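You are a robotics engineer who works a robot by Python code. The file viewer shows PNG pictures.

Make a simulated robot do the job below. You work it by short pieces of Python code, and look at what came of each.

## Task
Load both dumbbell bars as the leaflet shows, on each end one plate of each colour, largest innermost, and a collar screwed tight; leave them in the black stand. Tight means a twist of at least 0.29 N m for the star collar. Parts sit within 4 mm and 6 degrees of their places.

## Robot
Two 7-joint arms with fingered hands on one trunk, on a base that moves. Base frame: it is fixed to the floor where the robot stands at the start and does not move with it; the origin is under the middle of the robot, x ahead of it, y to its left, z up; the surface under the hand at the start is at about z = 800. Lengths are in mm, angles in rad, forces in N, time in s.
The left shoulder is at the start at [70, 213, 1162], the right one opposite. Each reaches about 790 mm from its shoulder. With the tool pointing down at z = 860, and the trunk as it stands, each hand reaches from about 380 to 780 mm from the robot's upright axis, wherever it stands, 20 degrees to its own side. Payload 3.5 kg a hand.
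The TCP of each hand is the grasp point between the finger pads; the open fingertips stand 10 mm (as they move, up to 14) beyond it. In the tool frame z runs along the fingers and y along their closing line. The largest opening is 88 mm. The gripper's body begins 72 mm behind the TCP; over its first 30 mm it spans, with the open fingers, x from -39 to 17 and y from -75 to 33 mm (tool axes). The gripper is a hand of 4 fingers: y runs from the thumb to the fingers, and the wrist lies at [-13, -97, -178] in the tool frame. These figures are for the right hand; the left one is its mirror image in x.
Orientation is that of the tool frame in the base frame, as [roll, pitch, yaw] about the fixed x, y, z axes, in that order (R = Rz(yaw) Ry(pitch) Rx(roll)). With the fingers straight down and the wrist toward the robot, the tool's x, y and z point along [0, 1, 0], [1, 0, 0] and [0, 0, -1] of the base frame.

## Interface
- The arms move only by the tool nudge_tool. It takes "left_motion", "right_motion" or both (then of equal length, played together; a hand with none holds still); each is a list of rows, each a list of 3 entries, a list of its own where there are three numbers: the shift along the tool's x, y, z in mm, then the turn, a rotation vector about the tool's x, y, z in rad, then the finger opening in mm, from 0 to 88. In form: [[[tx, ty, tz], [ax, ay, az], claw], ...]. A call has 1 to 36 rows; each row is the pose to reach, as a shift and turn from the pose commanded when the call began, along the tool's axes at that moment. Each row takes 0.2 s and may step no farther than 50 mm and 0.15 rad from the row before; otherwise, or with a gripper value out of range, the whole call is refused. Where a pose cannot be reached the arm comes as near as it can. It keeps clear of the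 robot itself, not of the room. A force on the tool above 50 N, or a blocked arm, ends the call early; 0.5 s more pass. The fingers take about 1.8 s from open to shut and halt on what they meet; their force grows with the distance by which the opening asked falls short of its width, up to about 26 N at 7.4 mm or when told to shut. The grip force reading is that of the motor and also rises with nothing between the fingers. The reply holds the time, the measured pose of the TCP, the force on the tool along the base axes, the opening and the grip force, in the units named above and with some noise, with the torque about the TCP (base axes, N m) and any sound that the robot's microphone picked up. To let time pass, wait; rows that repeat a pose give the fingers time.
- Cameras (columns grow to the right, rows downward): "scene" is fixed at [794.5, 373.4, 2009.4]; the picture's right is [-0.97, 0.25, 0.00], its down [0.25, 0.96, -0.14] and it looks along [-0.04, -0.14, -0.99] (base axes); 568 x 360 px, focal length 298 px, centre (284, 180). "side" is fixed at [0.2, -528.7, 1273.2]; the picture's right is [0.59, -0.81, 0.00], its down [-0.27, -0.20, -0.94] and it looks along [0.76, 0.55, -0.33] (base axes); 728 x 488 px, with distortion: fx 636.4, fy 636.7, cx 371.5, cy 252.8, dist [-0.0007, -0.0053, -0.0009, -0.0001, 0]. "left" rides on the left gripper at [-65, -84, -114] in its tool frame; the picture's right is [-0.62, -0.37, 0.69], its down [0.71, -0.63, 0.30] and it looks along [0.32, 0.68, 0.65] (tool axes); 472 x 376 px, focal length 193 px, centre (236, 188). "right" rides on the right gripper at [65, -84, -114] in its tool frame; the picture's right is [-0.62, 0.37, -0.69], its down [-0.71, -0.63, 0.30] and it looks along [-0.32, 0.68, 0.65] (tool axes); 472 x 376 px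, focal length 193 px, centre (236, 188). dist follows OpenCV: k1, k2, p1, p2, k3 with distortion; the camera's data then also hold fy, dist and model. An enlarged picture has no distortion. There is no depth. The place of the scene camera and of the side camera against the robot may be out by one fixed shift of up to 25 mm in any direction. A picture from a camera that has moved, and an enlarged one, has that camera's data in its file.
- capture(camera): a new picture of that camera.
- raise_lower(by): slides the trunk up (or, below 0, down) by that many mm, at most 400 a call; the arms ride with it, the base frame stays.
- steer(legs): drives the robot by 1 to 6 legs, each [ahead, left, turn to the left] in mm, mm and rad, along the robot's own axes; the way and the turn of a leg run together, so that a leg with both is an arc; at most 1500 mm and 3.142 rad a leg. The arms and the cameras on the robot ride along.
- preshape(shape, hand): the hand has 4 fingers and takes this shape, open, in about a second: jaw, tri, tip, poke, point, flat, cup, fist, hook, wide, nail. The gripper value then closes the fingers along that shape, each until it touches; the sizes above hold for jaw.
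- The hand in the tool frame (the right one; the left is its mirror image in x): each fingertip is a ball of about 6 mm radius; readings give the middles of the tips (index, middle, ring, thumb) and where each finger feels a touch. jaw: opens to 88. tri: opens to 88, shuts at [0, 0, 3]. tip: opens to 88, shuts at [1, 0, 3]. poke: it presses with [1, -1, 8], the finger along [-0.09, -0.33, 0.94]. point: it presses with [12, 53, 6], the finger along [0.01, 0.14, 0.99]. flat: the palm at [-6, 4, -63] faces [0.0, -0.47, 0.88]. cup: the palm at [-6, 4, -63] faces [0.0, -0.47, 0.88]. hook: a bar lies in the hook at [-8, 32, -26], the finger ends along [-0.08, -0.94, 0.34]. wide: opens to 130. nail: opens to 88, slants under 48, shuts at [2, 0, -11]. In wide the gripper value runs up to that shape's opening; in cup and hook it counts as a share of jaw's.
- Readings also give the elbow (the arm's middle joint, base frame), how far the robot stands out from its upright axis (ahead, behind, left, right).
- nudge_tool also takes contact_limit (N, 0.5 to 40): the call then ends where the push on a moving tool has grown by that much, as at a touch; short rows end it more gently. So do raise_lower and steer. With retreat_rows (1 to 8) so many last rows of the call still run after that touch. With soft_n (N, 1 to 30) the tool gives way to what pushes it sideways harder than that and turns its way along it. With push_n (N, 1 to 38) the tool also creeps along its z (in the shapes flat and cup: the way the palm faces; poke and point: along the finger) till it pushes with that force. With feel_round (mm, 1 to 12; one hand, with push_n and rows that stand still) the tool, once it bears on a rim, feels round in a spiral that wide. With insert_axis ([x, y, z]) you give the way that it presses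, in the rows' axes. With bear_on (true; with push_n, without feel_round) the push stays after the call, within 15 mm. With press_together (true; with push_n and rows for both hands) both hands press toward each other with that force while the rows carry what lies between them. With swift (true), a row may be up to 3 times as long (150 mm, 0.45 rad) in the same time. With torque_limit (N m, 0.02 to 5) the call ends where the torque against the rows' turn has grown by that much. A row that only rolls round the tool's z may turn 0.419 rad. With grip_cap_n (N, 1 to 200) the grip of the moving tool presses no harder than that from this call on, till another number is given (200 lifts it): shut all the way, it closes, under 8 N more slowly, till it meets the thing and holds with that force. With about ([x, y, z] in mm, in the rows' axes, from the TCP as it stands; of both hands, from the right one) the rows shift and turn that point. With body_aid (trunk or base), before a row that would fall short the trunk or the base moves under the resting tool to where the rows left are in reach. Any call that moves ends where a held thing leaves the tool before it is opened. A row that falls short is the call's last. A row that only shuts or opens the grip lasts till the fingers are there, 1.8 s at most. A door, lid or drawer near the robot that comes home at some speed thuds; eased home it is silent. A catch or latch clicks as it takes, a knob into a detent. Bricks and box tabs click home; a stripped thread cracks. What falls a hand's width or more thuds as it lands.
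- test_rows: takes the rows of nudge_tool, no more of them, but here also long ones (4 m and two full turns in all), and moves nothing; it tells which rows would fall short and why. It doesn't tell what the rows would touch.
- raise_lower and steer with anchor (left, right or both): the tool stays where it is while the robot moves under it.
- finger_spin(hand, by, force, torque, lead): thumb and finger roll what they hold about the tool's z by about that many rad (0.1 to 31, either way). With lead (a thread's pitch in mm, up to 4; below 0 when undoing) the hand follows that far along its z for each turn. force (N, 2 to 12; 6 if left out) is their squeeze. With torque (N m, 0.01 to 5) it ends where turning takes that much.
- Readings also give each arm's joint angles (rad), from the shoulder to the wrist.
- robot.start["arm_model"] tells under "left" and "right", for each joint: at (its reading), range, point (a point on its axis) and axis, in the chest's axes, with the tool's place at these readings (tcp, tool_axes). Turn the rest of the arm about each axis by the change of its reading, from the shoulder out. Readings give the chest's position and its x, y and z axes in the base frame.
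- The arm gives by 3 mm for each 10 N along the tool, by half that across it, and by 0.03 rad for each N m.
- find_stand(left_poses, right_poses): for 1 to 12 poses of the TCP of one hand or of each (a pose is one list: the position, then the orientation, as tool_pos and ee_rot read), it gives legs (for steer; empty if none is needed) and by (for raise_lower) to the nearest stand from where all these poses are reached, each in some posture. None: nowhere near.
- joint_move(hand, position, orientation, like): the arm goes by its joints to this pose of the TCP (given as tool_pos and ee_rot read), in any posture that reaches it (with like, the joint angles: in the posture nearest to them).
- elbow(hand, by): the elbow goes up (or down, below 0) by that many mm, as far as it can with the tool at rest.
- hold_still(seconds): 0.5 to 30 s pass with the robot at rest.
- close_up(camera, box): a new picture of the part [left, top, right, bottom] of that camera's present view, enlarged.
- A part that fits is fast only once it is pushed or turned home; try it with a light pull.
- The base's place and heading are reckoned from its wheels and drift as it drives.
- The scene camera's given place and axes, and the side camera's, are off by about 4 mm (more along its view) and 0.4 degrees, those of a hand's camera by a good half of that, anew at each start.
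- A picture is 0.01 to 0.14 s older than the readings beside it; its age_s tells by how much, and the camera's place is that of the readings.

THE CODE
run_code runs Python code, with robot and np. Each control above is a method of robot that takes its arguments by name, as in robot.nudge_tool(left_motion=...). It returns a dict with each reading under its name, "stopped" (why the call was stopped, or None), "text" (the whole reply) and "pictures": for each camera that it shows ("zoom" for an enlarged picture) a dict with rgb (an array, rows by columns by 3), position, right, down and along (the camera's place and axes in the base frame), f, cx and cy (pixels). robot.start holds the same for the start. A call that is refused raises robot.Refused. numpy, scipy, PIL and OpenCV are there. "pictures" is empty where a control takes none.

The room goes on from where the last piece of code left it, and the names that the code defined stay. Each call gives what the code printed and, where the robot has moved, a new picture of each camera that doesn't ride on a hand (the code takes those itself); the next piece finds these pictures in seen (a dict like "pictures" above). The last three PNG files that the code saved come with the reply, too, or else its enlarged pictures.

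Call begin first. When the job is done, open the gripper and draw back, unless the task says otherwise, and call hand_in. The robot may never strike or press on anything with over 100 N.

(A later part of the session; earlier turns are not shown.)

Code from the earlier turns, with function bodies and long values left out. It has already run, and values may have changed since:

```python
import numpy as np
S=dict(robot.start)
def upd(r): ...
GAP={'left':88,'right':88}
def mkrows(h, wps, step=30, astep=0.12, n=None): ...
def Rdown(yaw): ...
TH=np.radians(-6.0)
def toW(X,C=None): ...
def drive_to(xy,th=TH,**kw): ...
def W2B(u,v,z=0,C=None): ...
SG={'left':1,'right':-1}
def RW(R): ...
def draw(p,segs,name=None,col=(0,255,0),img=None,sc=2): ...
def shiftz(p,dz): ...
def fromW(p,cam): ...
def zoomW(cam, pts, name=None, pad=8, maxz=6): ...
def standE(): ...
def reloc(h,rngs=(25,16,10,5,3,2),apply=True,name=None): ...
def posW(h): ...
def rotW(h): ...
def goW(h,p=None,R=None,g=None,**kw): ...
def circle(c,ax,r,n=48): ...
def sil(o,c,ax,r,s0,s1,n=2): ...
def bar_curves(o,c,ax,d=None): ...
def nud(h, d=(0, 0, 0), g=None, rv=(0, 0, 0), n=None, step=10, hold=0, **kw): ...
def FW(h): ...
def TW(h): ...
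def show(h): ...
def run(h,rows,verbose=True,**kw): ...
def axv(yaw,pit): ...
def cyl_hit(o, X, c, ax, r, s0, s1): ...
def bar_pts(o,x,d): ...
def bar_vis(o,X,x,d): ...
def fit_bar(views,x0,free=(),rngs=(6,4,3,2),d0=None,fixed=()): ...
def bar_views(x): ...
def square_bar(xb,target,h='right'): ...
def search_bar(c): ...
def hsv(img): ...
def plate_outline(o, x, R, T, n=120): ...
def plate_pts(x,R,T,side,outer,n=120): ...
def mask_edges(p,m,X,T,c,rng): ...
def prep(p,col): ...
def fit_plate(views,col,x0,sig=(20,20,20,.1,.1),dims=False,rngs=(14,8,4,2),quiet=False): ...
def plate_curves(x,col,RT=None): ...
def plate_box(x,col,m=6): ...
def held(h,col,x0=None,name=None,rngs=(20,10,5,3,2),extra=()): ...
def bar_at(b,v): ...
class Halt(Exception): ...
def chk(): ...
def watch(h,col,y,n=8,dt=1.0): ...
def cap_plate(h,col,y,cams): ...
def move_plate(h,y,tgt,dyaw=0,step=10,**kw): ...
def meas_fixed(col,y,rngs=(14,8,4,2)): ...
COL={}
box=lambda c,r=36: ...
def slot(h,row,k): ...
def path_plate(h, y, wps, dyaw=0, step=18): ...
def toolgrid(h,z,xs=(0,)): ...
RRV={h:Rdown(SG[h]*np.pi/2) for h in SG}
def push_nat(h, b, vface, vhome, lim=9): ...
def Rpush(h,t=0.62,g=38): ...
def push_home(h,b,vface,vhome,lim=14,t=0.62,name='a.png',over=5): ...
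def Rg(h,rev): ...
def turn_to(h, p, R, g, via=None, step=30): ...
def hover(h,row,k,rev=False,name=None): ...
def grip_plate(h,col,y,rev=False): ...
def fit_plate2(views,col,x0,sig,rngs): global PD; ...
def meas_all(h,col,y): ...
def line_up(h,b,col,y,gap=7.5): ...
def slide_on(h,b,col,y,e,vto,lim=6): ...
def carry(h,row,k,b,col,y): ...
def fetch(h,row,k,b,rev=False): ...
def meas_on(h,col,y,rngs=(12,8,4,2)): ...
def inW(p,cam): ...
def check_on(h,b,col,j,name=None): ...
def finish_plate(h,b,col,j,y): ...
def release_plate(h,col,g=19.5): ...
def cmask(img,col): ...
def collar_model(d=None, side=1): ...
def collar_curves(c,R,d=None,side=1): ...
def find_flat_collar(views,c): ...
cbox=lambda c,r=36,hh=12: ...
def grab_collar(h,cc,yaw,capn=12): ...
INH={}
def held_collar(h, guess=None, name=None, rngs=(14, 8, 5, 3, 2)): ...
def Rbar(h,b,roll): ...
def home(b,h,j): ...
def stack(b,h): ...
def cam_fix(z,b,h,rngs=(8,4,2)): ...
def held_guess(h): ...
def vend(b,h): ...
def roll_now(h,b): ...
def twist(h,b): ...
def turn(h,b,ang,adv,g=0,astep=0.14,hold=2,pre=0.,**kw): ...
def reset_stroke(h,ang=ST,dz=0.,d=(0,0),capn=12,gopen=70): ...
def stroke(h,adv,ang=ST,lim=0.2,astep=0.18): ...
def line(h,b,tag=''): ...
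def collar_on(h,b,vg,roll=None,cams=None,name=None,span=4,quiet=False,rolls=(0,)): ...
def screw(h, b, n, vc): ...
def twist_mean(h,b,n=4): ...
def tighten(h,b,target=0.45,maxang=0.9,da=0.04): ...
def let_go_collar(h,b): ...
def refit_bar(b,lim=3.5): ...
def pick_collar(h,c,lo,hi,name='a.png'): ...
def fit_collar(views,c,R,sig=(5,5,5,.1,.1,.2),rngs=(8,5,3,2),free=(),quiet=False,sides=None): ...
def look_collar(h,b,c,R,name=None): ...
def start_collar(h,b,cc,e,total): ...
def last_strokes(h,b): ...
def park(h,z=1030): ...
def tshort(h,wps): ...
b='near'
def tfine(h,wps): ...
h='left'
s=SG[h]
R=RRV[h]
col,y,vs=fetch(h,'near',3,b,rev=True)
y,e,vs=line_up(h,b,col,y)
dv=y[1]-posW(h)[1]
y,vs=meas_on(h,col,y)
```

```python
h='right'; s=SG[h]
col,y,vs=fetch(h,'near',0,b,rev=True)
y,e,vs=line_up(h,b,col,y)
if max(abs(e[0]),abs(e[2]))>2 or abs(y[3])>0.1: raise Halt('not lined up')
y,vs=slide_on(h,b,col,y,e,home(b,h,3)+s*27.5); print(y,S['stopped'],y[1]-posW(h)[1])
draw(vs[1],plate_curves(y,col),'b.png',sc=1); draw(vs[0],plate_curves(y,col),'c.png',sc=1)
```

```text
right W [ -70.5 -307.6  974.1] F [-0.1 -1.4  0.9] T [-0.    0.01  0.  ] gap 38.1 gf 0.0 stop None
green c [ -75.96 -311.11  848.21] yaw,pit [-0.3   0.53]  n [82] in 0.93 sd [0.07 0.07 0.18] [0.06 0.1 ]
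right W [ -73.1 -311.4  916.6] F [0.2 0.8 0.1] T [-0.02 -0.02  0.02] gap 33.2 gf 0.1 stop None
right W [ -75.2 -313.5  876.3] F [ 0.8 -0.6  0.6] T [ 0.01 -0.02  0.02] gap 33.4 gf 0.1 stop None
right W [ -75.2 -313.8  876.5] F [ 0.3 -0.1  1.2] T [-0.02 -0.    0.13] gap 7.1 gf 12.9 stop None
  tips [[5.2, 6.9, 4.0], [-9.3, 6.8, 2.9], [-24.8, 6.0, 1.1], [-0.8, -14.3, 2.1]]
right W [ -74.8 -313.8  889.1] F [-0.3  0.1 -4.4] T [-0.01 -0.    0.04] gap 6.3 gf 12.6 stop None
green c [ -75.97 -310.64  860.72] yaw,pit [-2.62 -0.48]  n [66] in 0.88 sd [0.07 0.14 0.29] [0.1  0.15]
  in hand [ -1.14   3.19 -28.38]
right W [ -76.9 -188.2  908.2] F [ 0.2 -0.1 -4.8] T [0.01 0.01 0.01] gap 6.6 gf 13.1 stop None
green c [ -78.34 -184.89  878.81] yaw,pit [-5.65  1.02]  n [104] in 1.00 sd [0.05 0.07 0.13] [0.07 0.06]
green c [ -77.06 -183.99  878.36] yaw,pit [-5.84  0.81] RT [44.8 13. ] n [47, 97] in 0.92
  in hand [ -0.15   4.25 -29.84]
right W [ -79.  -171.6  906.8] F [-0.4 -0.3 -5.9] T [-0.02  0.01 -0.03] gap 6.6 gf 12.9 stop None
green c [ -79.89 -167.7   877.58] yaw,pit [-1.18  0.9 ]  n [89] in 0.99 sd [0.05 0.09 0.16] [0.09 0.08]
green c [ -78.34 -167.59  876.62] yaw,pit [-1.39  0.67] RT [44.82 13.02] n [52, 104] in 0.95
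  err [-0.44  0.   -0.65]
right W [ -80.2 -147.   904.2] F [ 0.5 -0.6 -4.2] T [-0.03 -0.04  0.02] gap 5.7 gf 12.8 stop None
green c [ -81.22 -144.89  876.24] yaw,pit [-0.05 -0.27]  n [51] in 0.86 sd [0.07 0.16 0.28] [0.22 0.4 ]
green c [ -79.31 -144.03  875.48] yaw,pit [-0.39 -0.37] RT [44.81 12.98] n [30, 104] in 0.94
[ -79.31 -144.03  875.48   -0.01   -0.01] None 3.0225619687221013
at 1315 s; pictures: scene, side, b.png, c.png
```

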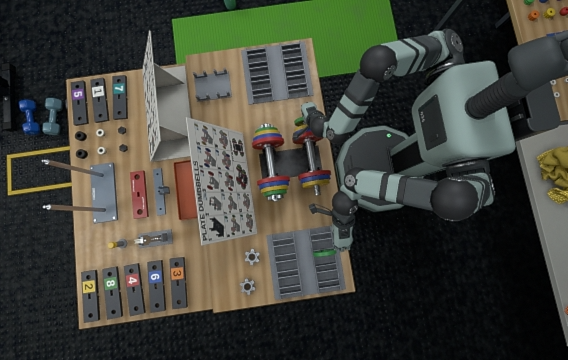

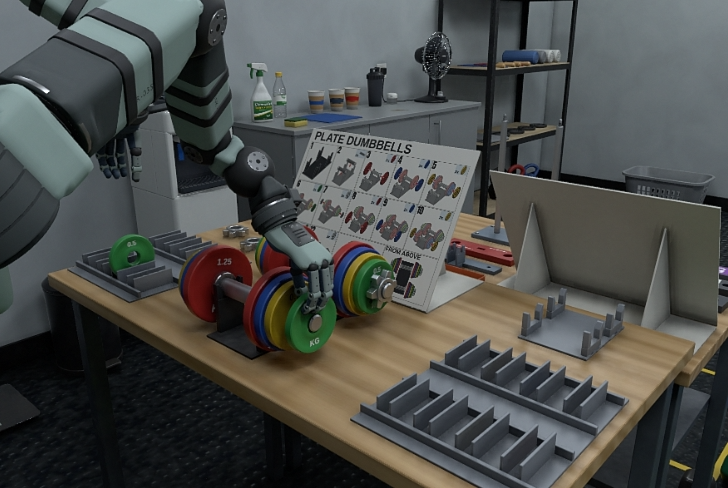

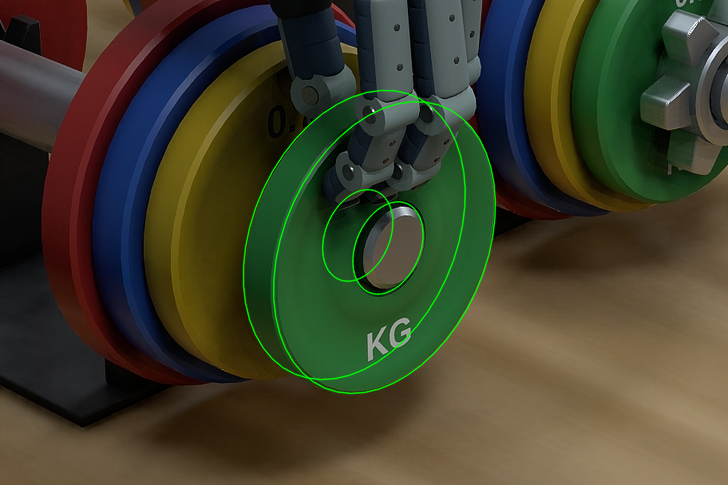

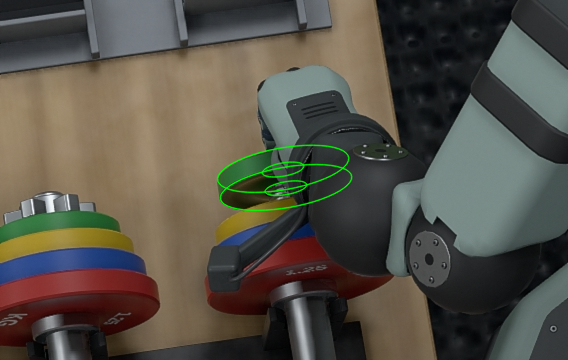

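```python
def finish_green(h,b,y):
    s=SG[h]; col='green'
    nud(h,[0,-s*1.5,0],n=2,contact_limit=3)
    nud(h,[0,0,-min(2.5,max(0,-FW(h)[2])*0.2)],n=1); nud(h,g=16.5,hold=2); nud(h,[0,0,36],step=5,contact_limit=6); chk(); nud(h,[0,0,45],step=15)
    y,vs=meas_on(h,col,y)
    push_home(h,b,y[1]+s*9,home(b,h,4),name=None)
    check_on(h,b,col,4,'a.png'); park(h); refit_bar(b)
finish_green(h,b,y)
h='left'; s=SG[h]
col,y,vs=fetch(h,'near',1,b,rev=True)
y,e,vs=line_up(h,b,col,y)
if max(abs(e[0]),abs(e[2]))>2 or abs(y[3])>0.1: raise Halt('not lined up')
y,vs=slide_on(h,b,col,y,e,home(b,h,3)+s*27.5); print(y,S['stopped'],y[1]-posW(h)[1])
draw(vs[1],plate_curves(y,col),'b.png',sc=1); draw(vs[0],plate_curves(y,col),'c.png',sc=1)
```

```text
| ["stopped in row 2 (right hand): the force on the tool changed by as much as was asked; the commanded pose now lies on the row's line, as far along as the tool got"]
right W [ -80.4 -146.8  904. ] F [ 0.9 -2.  -4.1] T [0.03 0.02 0.01] gap 6.3 gf 13.4 stop stopped in row 2 (right hand): the force on the tool changed by as much as was asked; the commanded pose now lies on the row's line, as far along as the tool got
right W [ -80.1 -146.8  903.8] F [ 0.9 -1.8 -2.1] T [ 0.06 -0.01  0.02] gap 6.3 gf 13.3 stop None
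right W [ -78.8 -151.   904.4] F [ 0.2 -8.9 -1.4] T [0.2  0.02 0.04] gap 16.6 gf 0.1 stop None
right W [ -79.9 -145.1  938.8] F [-0.5  0.5  0. ] T [ 0.   -0.03 -0.01] gap 18.8 gf 0.0 stop None
right W [ -81.7 -146.8  984.6] F [ 0.  -0.3 -0.7] T [-0.    0.02  0.  ] gap 18.3 gf 0.0 stop None
green c [ -79.1  -145.31  875.31] yaw,pit [ 0.1  -0.08] RT [44.83 12.99] n [37, 120] in 0.96
right W [ -75.4 -176.6  970.7] F [ 0.7 -0.9  1. ] T [ 0.   -0.01  0.02] gap 38.0 gf 0.0 stop None
right W [ -80.4 -174.9  883.6] F [ 0.6 -0.5  0.5] T [-0.02 -0.04  0.03] gap 38.0 gf 0.0 stop None
right W [ -80.  -139.1  883.1] F [-0.7 -9.   2.5] T [-0.11 -0.03  0.16] gap 39.6 gf 0.0 stop None
  tip face v [np.float64(-130.4521615810739), np.float64(-130.62519690185155)] home -128.89601062079475 [[8.1, 27.0, 9.8], None, None, [0.2, -30.5, 9.0]]
right W [ -79.8 -144.8  884.1] F [ 0.1 -3.4 -1.3] T [-0.02 -0.02  0.08] gap 37.7 gf 0.1 stop None
right W [ -78.7 -144.8  973. ] F [-0.3 -0.6 -0.9] T [0.04 0.02 0.02] gap 37.6 gf 0.2 stop None
green c [ -79.34 -122.85  875.14] yaw,pit [1.95 0.74]  n [85] in 0.61 sd [0.2  0.08 0.35] [0.12 0.1 ]
  off home by 2.0
right W [-100.8 -299.3 1029.5] F [ 0.2 -0.2  0.5] T [0.02 0.01 0.02] gap 37.6 gf 0.0 stop None
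bar c [-79.69  -0.78 875.95] yaw,pitch deg [ 0.3  -0.01] n 435 in 0.78 {}
left W [-70.8 367.  975.6] F [0.1 0.2 0.2] T [-0.04 -0.    0.03] gap 37.5 gf 0.1 stop None
green c [-75.48 369.26 848.72] yaw,pit [ 0.23 -0.55]  n [79] in 0.99 sd [0.07 0.08 0.17] [0.06 0.1 ]
left W [-71.6 369.6 915. ] F [ 0.8  0.1 -0.4] T [-0.01 -0.01 -0.01] gap 32.3 gf 0.0 stop None
left W [-74.2 370.4 876. ] F [-0.5 -0.4  0.5] T [-0.01  0.01  0.01] gap 31.9 gf 0.1 stop None
left W [-74.3 370.8 875.8] F [0.4 0.4 0.6] T [ 0.01  0.   -0.07] gap 8.4 gf 12.8 stop None
  tips [[-5.3, 9.2, 3.2], [10.5, 8.9, 2.4], [24.3, 7.9, 0.6], [-0.2, -12.5, 2.2]]
left W [-74.9 371.7 887. ] F [ 0.3  0.3 -4.4] T [ 0.05 -0.   -0.05] gap 8.0 gf 12.9 stop None
green c [-76.53 369.08 859.63] yaw,pit [2.52 0.7 ]  n [74] in 0.93 sd [0.05 0.08 0.14] [0.08 0.1 ]
  in hand [ -1.6   -2.58 -27.37]
left W [-79.4 187.8 906.2] F [-0.4 -0.1 -5.1] T [-0.01 -0.01  0.01] gap 7.4 gf 12.9 stop None
green c [-81.95 185.37 878.17] yaw,pit [3.56 0.51]  n [105] in 0.98 sd [0.05 0.07 0.12] [0.07 0.07]
green c [-81.27 185.25 879.07] yaw,pit [3.52 1.  ] RT [44.84 13.05] n [52, 68] in 0.94
  in hand [ -1.83  -2.59 -27.13]
left W [-78.  168.2 903.4] F [-0.   0.3 -5.6] T [0.02 0.   0.  ] gap 7.4 gf 12.5 stop None
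green c [-80.63 164.92 875.43] yaw,pit [ 0.94 -0.07]  n [92] in 0.97 sd [0.05 0.08 0.13] [0.08 0.08]
green c [-79.66 165.51 875.95] yaw,pit [0.97 0.73] RT [44.8  13.03] n [51, 57] in 0.94
  err [-0.9   0.   -0.03]
left W [-81.5 144.6 905.2] F [ 0.6 -0.7 -4.9] T [ 0.01  0.03 -0.04] gap 7.3 gf 13.5 stop None
green c [-82.32 142.43 876.22] yaw,pit [0.9  0.77]  n [51] in 0.90 sd [0.07 0.14 0.21] [0.21 0.29]
green c [-81.08 142.37 876.94] yaw,pit [0.72 1.1 ] RT [44.82 13.02] n [51, 50] in 0.98
[-81.08 142.37 876.94   0.01   0.02] None -2.2468777902178374
at 1352 s; pictures: scene, side, a.png, b.png, c.png
```

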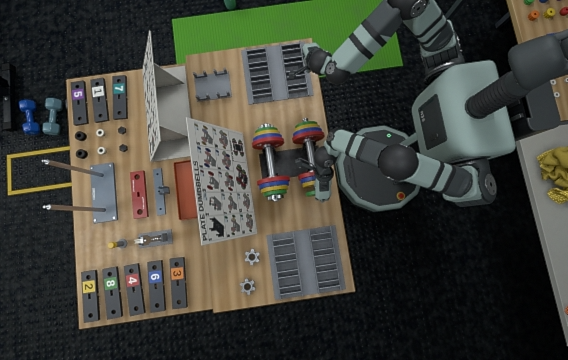

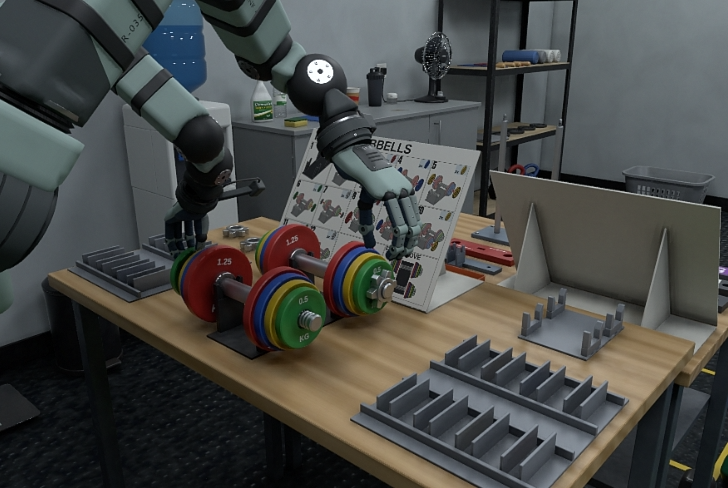

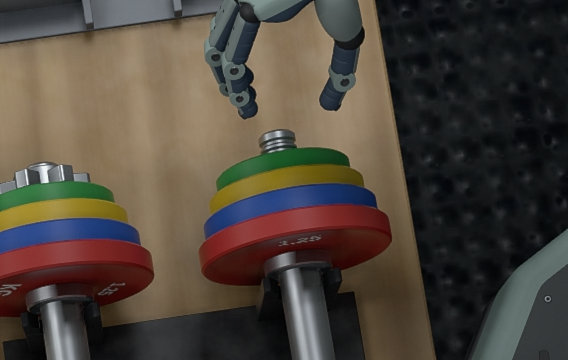

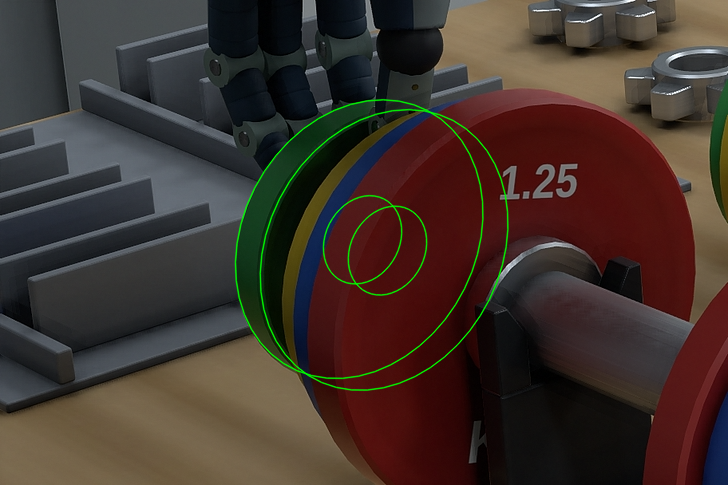

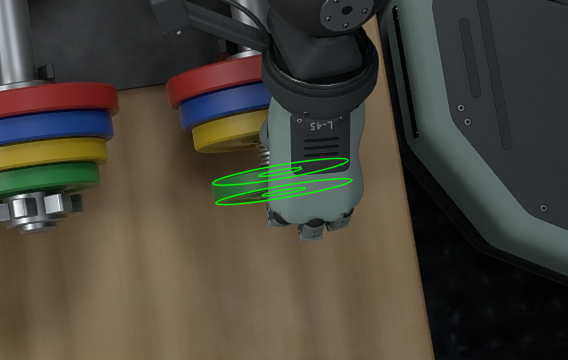

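```python
finish_green(h,b,y)
print(COL,INH)
```

```text
left W [-79.9 144.2 904.7] F [-1.3  1.6 -4.2] T [-0.04 -0.04 -0.01] gap 6.7 gf 12.9 stop None
left W [-79.2 144.5 903.8] F [-0.5  2.5 -2.8] T [-0.11  0.04  0.  ] gap 6.8 gf 13.5 stop None
left W [-77.9 146.7 903.8] F [-0.1  7.3 -0.8] T [-0.2  -0.02  0.06] gap 16.2 gf 0.0 stop None
left W [-79.7 142.  939.4] F [-0.5  0.6  0.1] T [0.01 0.01 0.  ] gap 17.5 gf 0.0 stop None
left W [-80.4 143.3 984.7] F [ 0.2 -0.5  0.8] T [-0.01 -0.03 -0.01] gap 17.6 gf 0.1 stop None
green c [-81.45 144.59 875.8 ] yaw,pit [0.29 0.62] RT [44.79 13.02] n [59, 56] in 0.98
left W [-79.9 174.3 971.3] F [ 0.5  0.6 -0.1] T [ 0.02 -0.01  0.01] gap 38.6 gf 0.0 stop None
left W [-80.4 175.2 882.6] F [-0.1 -0.  -0.3] T [-0.01 -0.01  0.01] gap 38.6 gf 0.1 stop None
left W [-82.2 137.3 886.3] F [-0.8  9.   0.7] T [ 0.02  0.02 -0.06] gap 37.2 gf 0.1 stop None
  tip face v [np.float64(127.0534583751313), np.float64(127.69876457569816)] home 127.32428136884776 [[-7.5, 26.4, 9.9], None, None, [-1.4, -28.7, 10.5]]
left W [-82.6 142.5 885.3] F [-0.1 -0.7 -0.2] T [-0.02 -0.02  0.01] gap 39.1 gf 0.1 stop None
left W [-81.7 141.9 974.1] F [-0.2  0.1  0.7] T [-0.03 -0.01 -0.01] gap 38.3 gf 0.1 stop None
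green c [-81.47 120.22 875.18] yaw,pit [-1.03  1.22]  n [90] in 0.66 sd [0.15 0.08 0.36] [0.16 0.1 ]
  off home by 0.9
left W [ -99.4  301.  1031.1] F [-0.4 -0.   0.4] T [0.02 0.   0.  ] gap 38.3 gf 0.1 stop None
bar c [-79.71  -0.82 875.95] yaw,pitch deg [ 0.32 -0.01] n 439 in 0.77 {}
{'c1': array([ 94.92, 214.84, 820.7 ]), 'c2': array([204.43, 348.27, 820.45]), 'c3': array([237.36, 453.81, 822.61])} {'right': (array([-0.18, -0.47,  5.98]), array([[ 1.  , -0.01, -0.01],
       [ 0.01,  1.  , -0.  ],
       [ 0.01,  0.  ,  1.  ]])), 'left': (array([0.83, 2.18, 5.03]), array([[ 1., -0.,  0.],
       [ 0.,  1.,  0.],
       [-0., -0.,  1.]]))}
at 1375 s; pictures: scene, side, a.png
```

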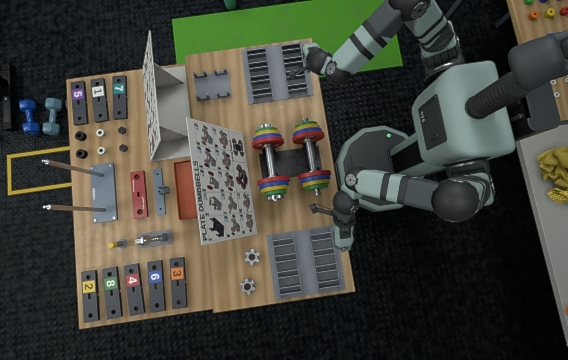

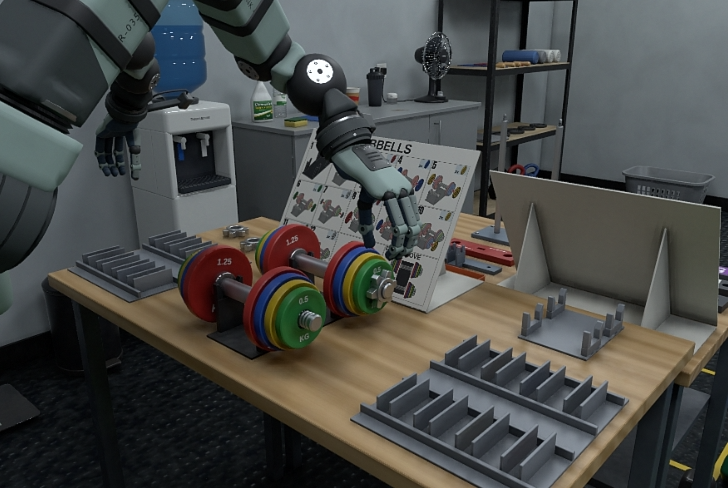

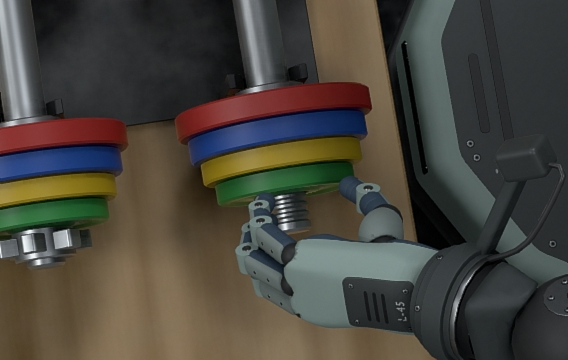

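```python
for hh in('right','left'):
    goW(hh,[-100,SG[hh]*250,1060],Rdown(0),38,astep=0.14); chk()
    upd(robot.preshape(shape='tip',hand=hh)); GAP[hh]=88
drive_to(W2B(-460,0),TH); chk()
drive_to(W2B(-460,330),TH); chk()
print(posW('left'),posW('right'),toW(S['right_elbow']),toW(S['left_elbow']),S['stands out'])
```

```text
right W [ -99.5 -251.2 1060.1] F [-0.3 -0.1  0.2] T [-0.02 -0.02  0.01] gap 37.6 gf 0.2 stop None
left W [-100.7  250.1 1061.1] F [-0.4  0.7 -0.1] T [-0.01  0.02  0.01] gap 38.3 gf 0.1 stop None
base [264.1  222.1   -0.12] stop None chest [266.5, 224.9, 1151.8] [0.993, -0.1184, -0.0022]
base [302.8  566.3   -0.12] stop None chest [305.2, 561.0, 1152.9] [0.9931, -0.1173, -0.0021]
[   5.49  584.15 1060.8 ] [   6.56   86.11 1059.7 ] [-309.79  -34.77 1388.2 ] [-305.81  714.   1384.9 ] [522.0, 265.0, 447.0, 449.0]
at 1388 s; pictures: scene, side
```

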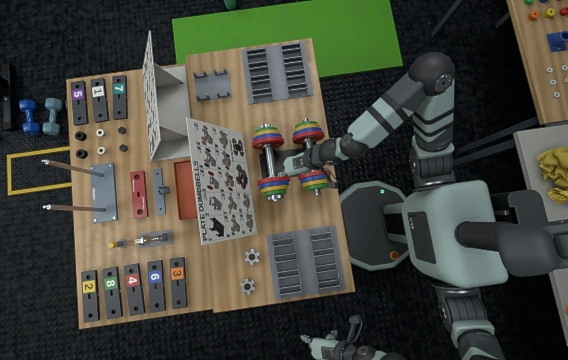

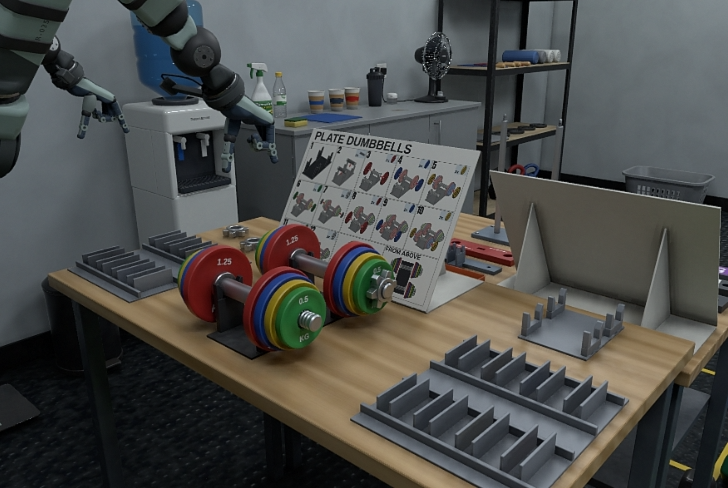

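```python
y,q=reloc('right',rngs=(12,8,5,3,2),apply=False,name='a.png')
for k in('c2','c3'):
    c=np.r_[COL[k][:2],810.5]
    vs=[zoomW(cam,cbox(c,45)) for cam in('scene','side')]
    cc,RR,q,_=find_flat_collar(vs,c); COL[k+'f']=(cc,RR); print(k,np.degrees(np.arctan2(RR[1,0],RR[0,0]))%60)
    draw(vs[0],collar_curves(cc,RR),k+'.png',sc=1)
```

```text
reloc right du,dv [ 1.89 -1.88] dyaw deg 1.21 dz -15.02 (326, 0.5)
collar [204.77 348.57 809.62] axis [0. 0. 1.] lobe dir [ 0.95  0.32 -0.  ] q 0.70
c2 18.652399369487842
collar [236.39 456.47 810.06] axis [0.   0.01 1.  ] lobe dir [ 0.85  0.53 -0.  ] q 0.68
c3 31.919583360336553
at 1396 s; pictures: a.png, c2.png, c3.png
```

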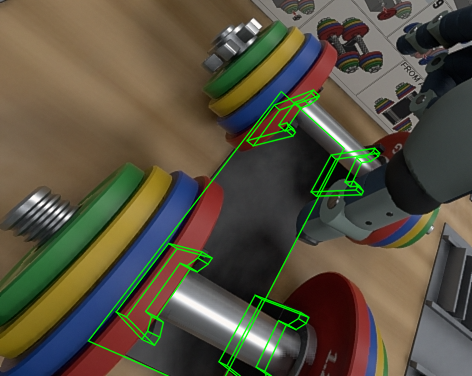

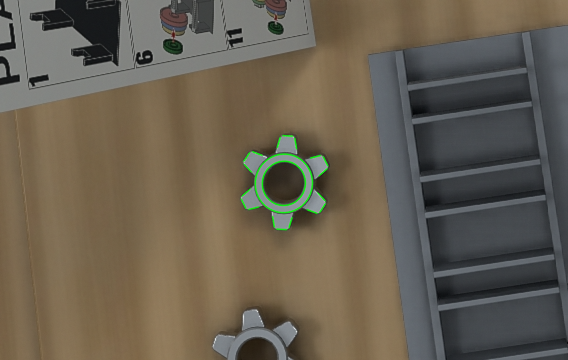

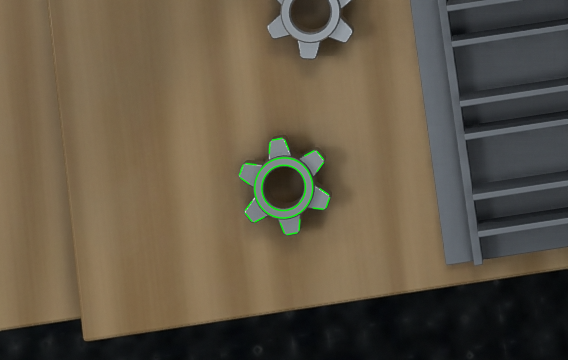

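```python
def hover_collar(h,k,yaw,name='a.png'):
    c,Rc=COL[k+'f']; c=np.r_[c[:2],810.5]
    goW(h,[c[0]-130,c[1],1030],Rdown(yaw),76); chk(); goW(h,[c[0],c[1],985],Rdown(yaw),76); chk(); goW(h,[c[0],c[1],905],Rdown(yaw),76,step=20); chk()
    z=zoomW(h,cbox(c,44),pad=4); best=None
    for du in(-6,0,6):
        for dv in(-6,0,6):
            r=fit_collar([z],c+[du,dv,0],Rc,sig=(4,4,.5,.005,.005,.1),rngs=(10,6,3,2),quiet=True)
            if best is None or r[2]>best[2]: best=r
    cc,RR,q,_=best; print('collar',cc,'off',cc-c,'lobe',np.degrees(np.arctan2(RR[1,0],RR[0,0]))%60,'q',q)
    draw(z,collar_curves(cc,RR),name,sc=1); return cc,RR,q
h='right'
yaw=np.radians(-11.35)
cc,RR,q=hover_collar(h,'c2',yaw)
```

```text
right W [  75.1  349.  1030.7] F [-0.1 -0.  -0.4] T [ 0.02 -0.02 -0.02] gap 74.2 gf 0.0 stop None
right W [204.2 349.4 986.1] F [-0.2 -0.3 -0.8] T [ 0.01 -0.03 -0.03] gap 74.2 gf 0.0 stop None
right W [205.8 348.9 905. ] F [ 0.3 -0.6 -0.1] T [0.01 0.03 0.03] gap 74.2 gf 0.1 stop None
collar [206.74 356.37 811.01] off [1.98 7.8  0.51] lobe 18.791803137538416 q 0.965
at 1405 s; pictures: scene, side, a.png
```

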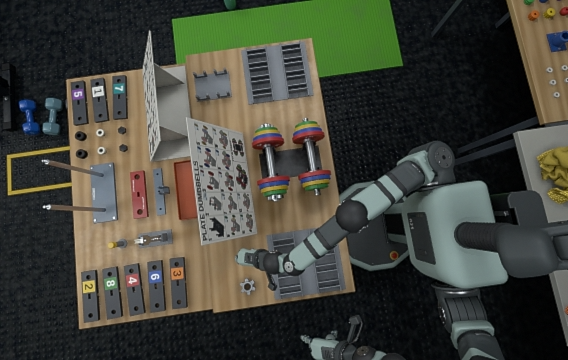

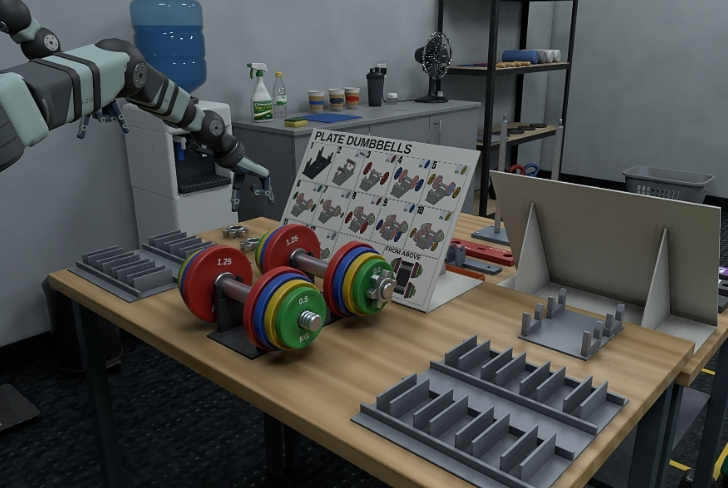

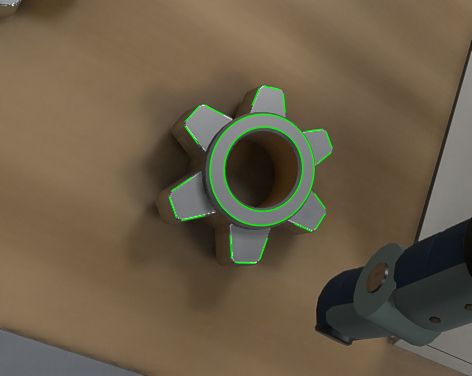

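```python
def take_collar(h,cc,RR,yaw0):
    a=np.arctan2(RR[1,0],RR[0,0])+np.pi/6; lo=yaw0-np.pi/6; yaw=lo+(a-lo)%(np.pi/3); print('  yaw',np.degrees(yaw))
    goW(h,[cc[0],cc[1],880],Rdown(yaw),70,step=15); chk()
    z=zoomW(h,cbox(cc),pad=4); c2,R2,q,_=fit_collar([z],cc,RR,sig=(4,4,.2,.003,.003,.1),rngs=(8,4,3,2))
    if q<0.6 or np.linalg.norm(c2-cc)>4: raise Halt('poor fit')
    grab_collar(h,(cc+c2)/2,yaw); INH[h]=(np.array([0,-1 if h=='right' else 1,5.]),np.eye(3))
    return held_collar(h,name='b.png')
OFFR=cc-COL['c2f'][0]
take_collar(h,cc,RR,yaw)
```

```text
yaw -11.20819686246158
right W [206.2 354.1 878.4] F [-0.2 -0.2  0.6] T [0.02 0.   0.  ] gap 69.7 gf 0.0 stop None
collar [206.79 355.75 811.09] axis [-0.  0.  1.] lobe dir [ 0.95  0.32 -0.  ] q 0.97
right W [207.2 356.5 844.5] F [ 0.7 -0.   0.5] T [ 0.    0.   -0.03] gap 68.9 gf 0.0 stop None
right W [205.9 355.1 826.1] F [ 0.3 -0.9  0.6] T [-0.01 -0.01  0.  ] gap 68.9 gf 0.0 stop None
  | ['right hand out of reach, approached as far as the arm can: row 5 (row 5: joint 2 at its end (1 is at the shoulder); short by 5.0 mm and 0.0 rad)']
right W [205.2 354.3 826.9] F [0.9 0.1 3.3] T [ 0.01 -0.01  0.  ] gap 27.9 gf 9.7 stop None
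  tips [[0.7, 18.8, 3.4], [-6.9, -2.4, -45.0], [-20.2, -5.1, -51.6], [0.3, -19.5, 1.4]] [[0.2, 19.7, 8.8], None, None, [-0.1, -20.4, 9.6]]
  | ['stopped in row 5 (right hand): the held thing left the tool; the commanded pose is now the measured one']
right W [204.6 354.9 835. ] F [0.3 0.  0.6] T [-0.04  0.02  0.02] gap 11.3 gf 0.0 stop stopped in row 5 (right hand): the held thing left the tool; the commanded pose is now the measured one
Traceback (most recent call last):
  File "code119", line 9, in <module>
    take_collar(h,cc,RR,yaw)
    ~~~~~~~~~~~^^^^^^^^^^^^^
  File "code119", line 6, in take_collar
    grab_collar(h,(cc+c2)/2,yaw); INH[h]=(np.array([0,-1 if h=='right' else 1,5.]),np.eye(3))
    ~~~~~~~~~~~^^^^^^^^^^^^^^^^^
  File "code72", line 7, in grab_collar
    nud(h,[0,0,10],step=3,hold=2); chk(); print('  tips',S[h+'_fingertips'],S.get(h+'_touch'),S[h+'_mean force'])
                                   ~~~^^
  File "code45", line 4, in chk
    if S['stopped']: raise Halt(S['stopped'])
                     ^^^^^^^^^^^^^^^^^^^^^^^^
Halt: stopped in row 5 (right hand): the held thing left the tool; the commanded pose is now the measured one
at 1414 s; pictures: scene, side, 1774_zoom.png
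```

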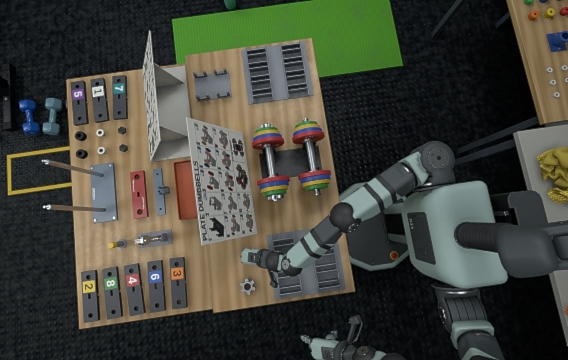

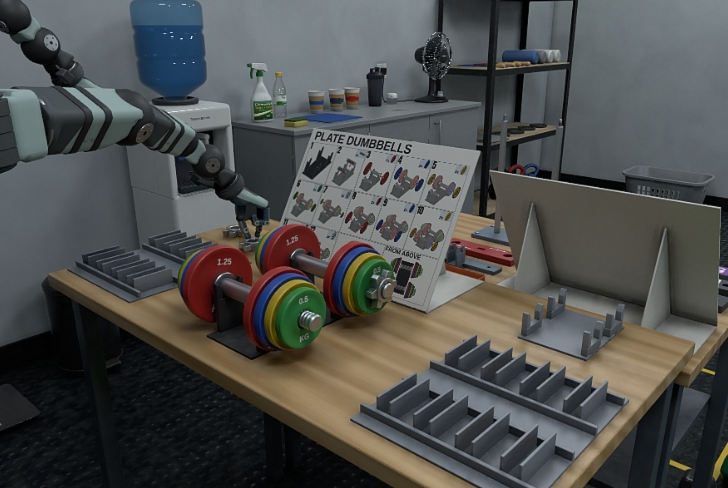

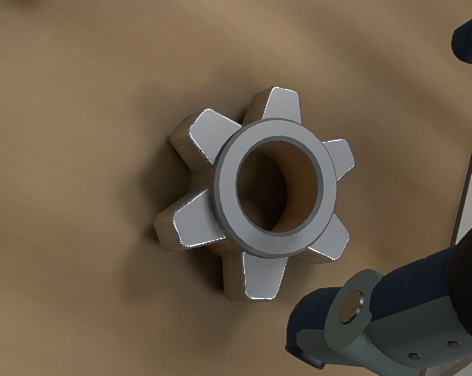

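```python
nud(h,[0,0,8],n=1); nud(h,g=70,hold=1); nud(h,[0,0,45],step=15); chk()
z=zoomW(h,cbox(cc,40),pad=4); cc,RR,q,_=fit_collar([z],cc,RR,sig=(4,4,.5,.005,.005,.1),rngs=(10,6,3,2)); draw(z,collar_curves(cc,RR),'a.png',sc=1)
print(S[h+'_joint angles'],toW(S[h+'_elbow']))
r=robot.test_rows(right_motion=mkrows(h,[(W2B(cc[0],cc[1],812),RW(Rdown(yaw)),66)],10,0.1)); print(r['text'][:600])
```

```text
right W [204.8 354.2 844.1] F [-0.2  0.3 -0.6] T [-0.01  0.05  0.04] gap 0.2 gf 12.0 stop None
right W [204.7 354.4 844. ] F [ 0.1 -0.1 -0.1] T [-0.    0.01 -0.02] gap 71.2 gf 0.0 stop None
right W [202.3 354.8 886.7] F [-1.1  0.4  0. ] T [-0.01 -0.    0.02] gap 71.2 gf 0.1 stop None
collar [202.96 355.46 811.35] axis [-0.  0.  1.] lobe dir [0.94 0.34 0.  ] q 0.97
[1.756, -0.337, 0.679, 0.696, 0.878, -0.169, -0.113] [-117.58  237.6  1181.  ]
every row is in reach
right fingertips at the last pose, as now bent (base frame): [[1004.0, 492.0, 810.0], [960.0, 499.0, 852.0], [953.0, 486.0, 860.0], [925.0, 518.0, 810.0]]
at 1417 s; pictures: scene, side, a.png
```

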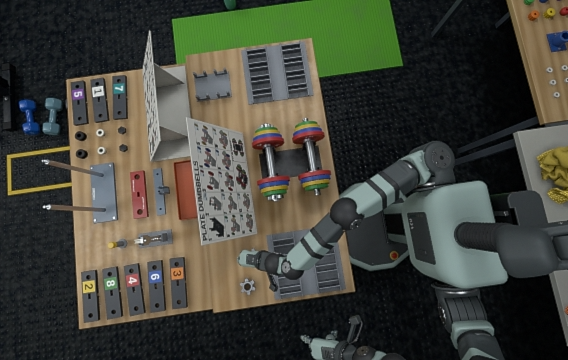

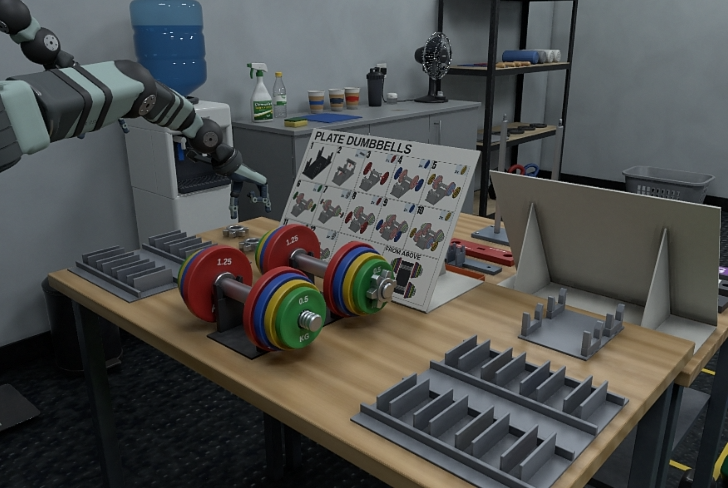

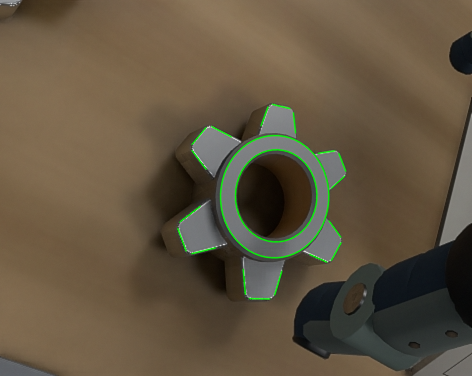

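```python
COL['c2f']=(cc.copy(),RR.copy())
goW(h,[120,330,1000],Rdown(yaw),70); chk()
drive_to(W2B(-455,440),TH); chk()
c=cc.copy()
goW(h,[c[0],c[1],985],Rdown(yaw),76); chk(); goW(h,[c[0],c[1],905],Rdown(yaw),76,step=20); chk()
z=zoomW(h,cbox(c,44),pad=4); best=None
for du in(-5,0,5):
    for dv in(-5,0,5):
        r=fit_collar([z],np.r_[c[:2],810.5]+[du,dv,0],RR,sig=(4,4,.5,.005,.005,.1),rngs=(10,6,3,2),quiet=True)
        if best is None or r[2]>best[2]: best=r
cc,RR,q,_=best; print(cc,q,S[h+'_joint angles']); draw(z,collar_curves(cc,RR),'a.png',sc=1)
def grab_collar(h,cc,yaw,capn=12):
    R=Rdown(yaw)
    goW(h,[cc[0],cc[1],845],R,66,step=15); chk()
    goW(h,[cc[0],cc[1],815],R,66,step=5,contact_limit=4)
    if posW(h)[2]>818: raise Halt('not down')
    nud(h,g=0,hold=2,grip_cap_n=capn); chk(); print('  tips',S[h+'_fingertips'],S.get(h+'_touch'))
    nud(h,[0,0,10],step=3,hold=2); chk(); print('  tips',S[h+'_fingertips'],S.get(h+'_touch'),S[h+'_mean force'])
if q>0.7: take_collar(h,cc,RR,yaw)
```

```text
right W [ 123.   326.9 1000.3] F [-0.4  0.3  0.2] T [ 0.   -0.01 -0.02] gap 71.5 gf 0.0 stop None
base [316.   660.6   -0.12] stop None chest [322.4, 663.1, 1151.8] [0.9931, -0.1169, -0.003]
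right W [204.7 354.6 985.5] F [ 0.6 -0.   0. ] T [-0.02 -0.01 -0.03] gap 77.1 gf 0.0 stop None
right W [204.4 354.5 905. ] F [-0.6 -0.6 -0.5] T [ 0.02  0.02 -0.01] gap 77.1 gf 0.1 stop None
[204.03 356.35 810.68] 0.97 [1.929, -0.005, 0.723, 1.15, 0.803, -0.009, -0.115]
  yaw -10.268820894935622
right W [201.2 358.7 879.2] F [0.8 0.7 0.4] T [-0.    0.03  0.  ] gap 70.1 gf 0.0 stop None
collar [203.75 356.55 810.65] axis [-0.  0.  1.] lobe dir [0.94 0.34 0.  ] q 0.95
right W [204.6 357.7 846.2] F [-0.1 -0.6  0.4] T [ 0.01  0.01 -0.03] gap 64.1 gf 0.1 stop None
right W [203.2 354.8 813.7] F [ 0.1 -0.7 -0.4] T [0.01 0.   0.  ] gap 64.1 gf 0.0 stop None
right W [203.9 355.  814.1] F [-0.4 -0.8 -0.6] T [ 0.04 -0.02  0.01] gap 36.0 gf 5.4 stop None
  tips [[-0.8, 21.3, 2.6], [-6.8, -3.0, -46.4], [-20.7, -5.7, -51.7], [0.9, -26.6, 2.5]] [[-0.5, 18.0, 2.6], None, None, [-0.3, -23.8, 2.4]]
right W [204.5 353.7 825.2] F [-1.   0.5 -1.3] T [-0.01  0.03 -0.02] gap 35.3 gf 11.9 stop None
  tips [[-0.8, 21.3, 2.6], [-6.9, -1.9, -49.0], [-21.3, -4.6, -54.6], [-0.1, -25.8, 2.2]] [[-0.1, 18.1, 2.9], None, None, [-2.1, -23.9, 2.1]] [-0.13, 0.1, -2.1]
  collar W [202.78 353.24 821.87] axis [ 0.   -0.01 -1.  ] | in hand [-0.75 -1.57  3.33] rot deg [-0.27 -0.71 -0.76] q 0.76
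at 1432 s; pictures: scene, side, a.png, b.png
```

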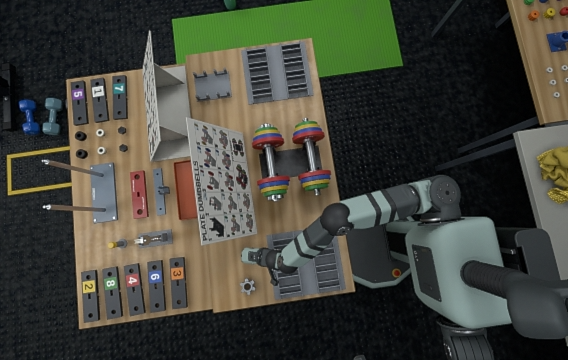

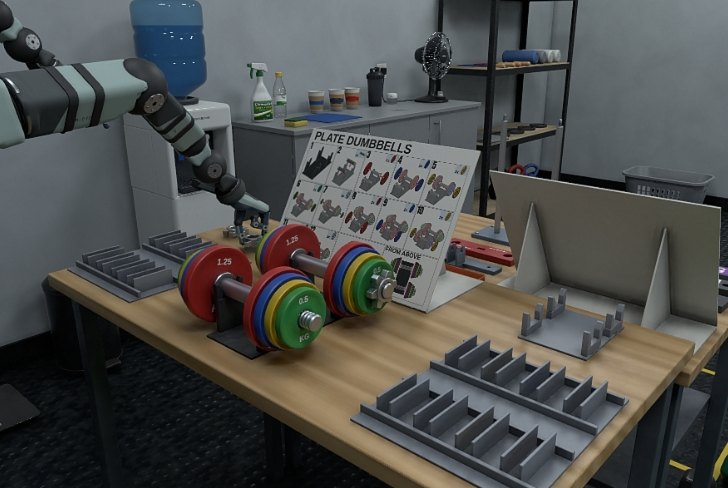

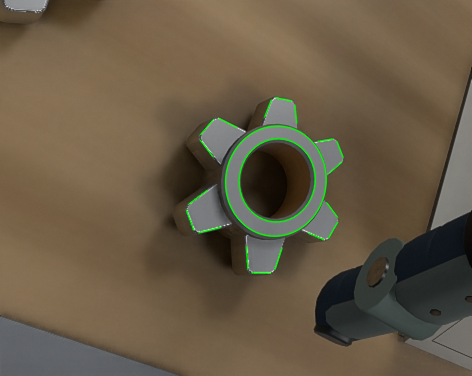

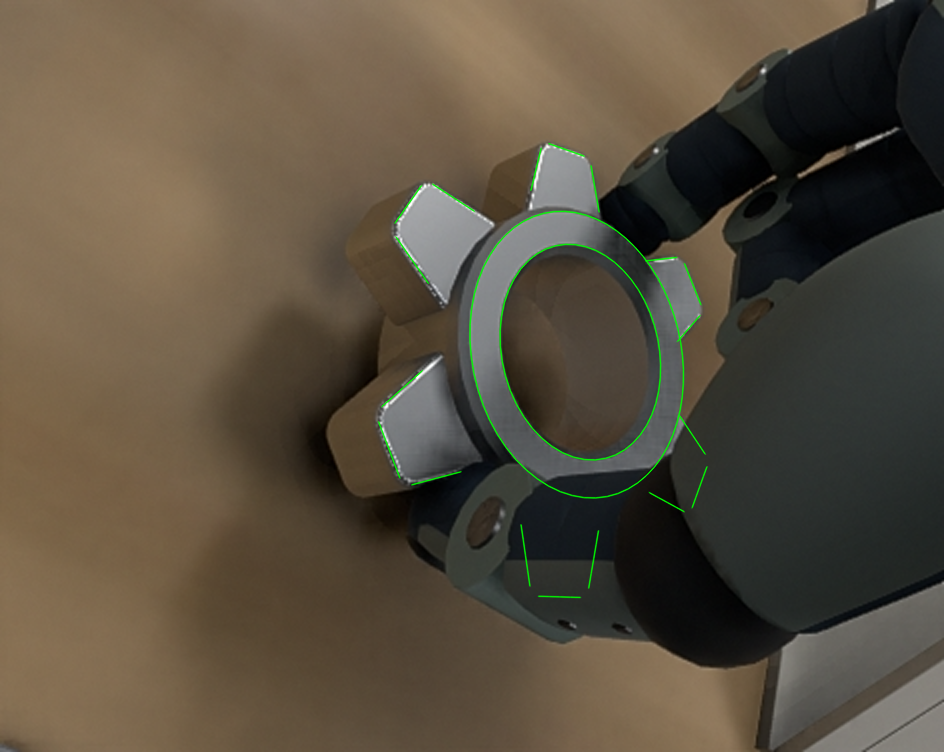

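```python
nud(h,[0,0,60],step=12); chk(); goW(h,[150,345,1000],Rdown(-0.1),0,step=20); chk(); goW(h,[10,200,1015],Rdown(0),0,step=20); chk()
held_collar(h)
drive_to(W2B(-455,340),TH); chk()
h='left'; yaw=np.radians(1.9)
c3f=COL['c3f']; COL['c3f']=(c3f[0]+[2,7,0],c3f[1])
cc,RR,q=hover_collar(h,'c3',yaw); print(S[h+'_joint angles'])
r=robot.test_rows(left_motion=mkrows(h,[(W2B(cc[0],cc[1],805),RW(Rdown(yaw)),66)],10,0.1)); print(r['text'][:300])
```

```text
right W [203.9 354.6 884.6] F [-0.5  0.  -1.9] T [-0.01 -0.01 -0.02] gap 34.7 gf 12.0 stop None
right W [ 150.1  344.7 1000.8] F [-0.6 -0.1 -1.4] T [-0.01 -0.02 -0.02] gap 34.2 gf 11.7 stop None
right W [   9.   200.8 1012.7] F [-0.8 -0.4 -2.3] T [ 0.01  0.01 -0.02] gap 34.1 gf 11.7 stop None
  collar W [   7.68  200.22 1009.23] axis [ 0. -0. -1.] | in hand [-0.62 -1.26  3.48] rot deg [-0.34 -0.32  0.25] q 0.72
base [308.5  560.    -0.12] stop None chest [311.7, 561.5, 1151.8] [0.9931, -0.1176, -0.0026]
left W [ 108.8  463.2 1027.5] F [-0.3 -0.   0.4] T [ 0.03 -0.03  0.01] gap 79.6 gf 0.1 stop None
left W [237.3 464.9 988.4] F [-0.1  0.2  1. ] T [-0.02 -0.01  0.  ] gap 79.6 gf 0.1 stop None
left W [239.2 462.4 902.9] F [ 0.1 -0.7 -0.8] T [-0.02 -0.03  0.02] gap 79.6 gf 0.0 stop None
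collar [236.31 464.88 810.5 ] off [-2.08  1.41 -0.  ] lobe 31.929141752624023 q 0.76
[1.946, 0.017, 0.433, 1.072, 0.438, -0.182, -0.195]
every row is in reach
left fingertips at the last pose, as now bent (base frame): [[1051.0, 606.0, 802.0], [1005.0, 618.0, 845.0], [1003.0, 631.0, 852.0], [964.0, 613.0, 803.0]]
at 1445 s; pictures: scene, side, a.png
```

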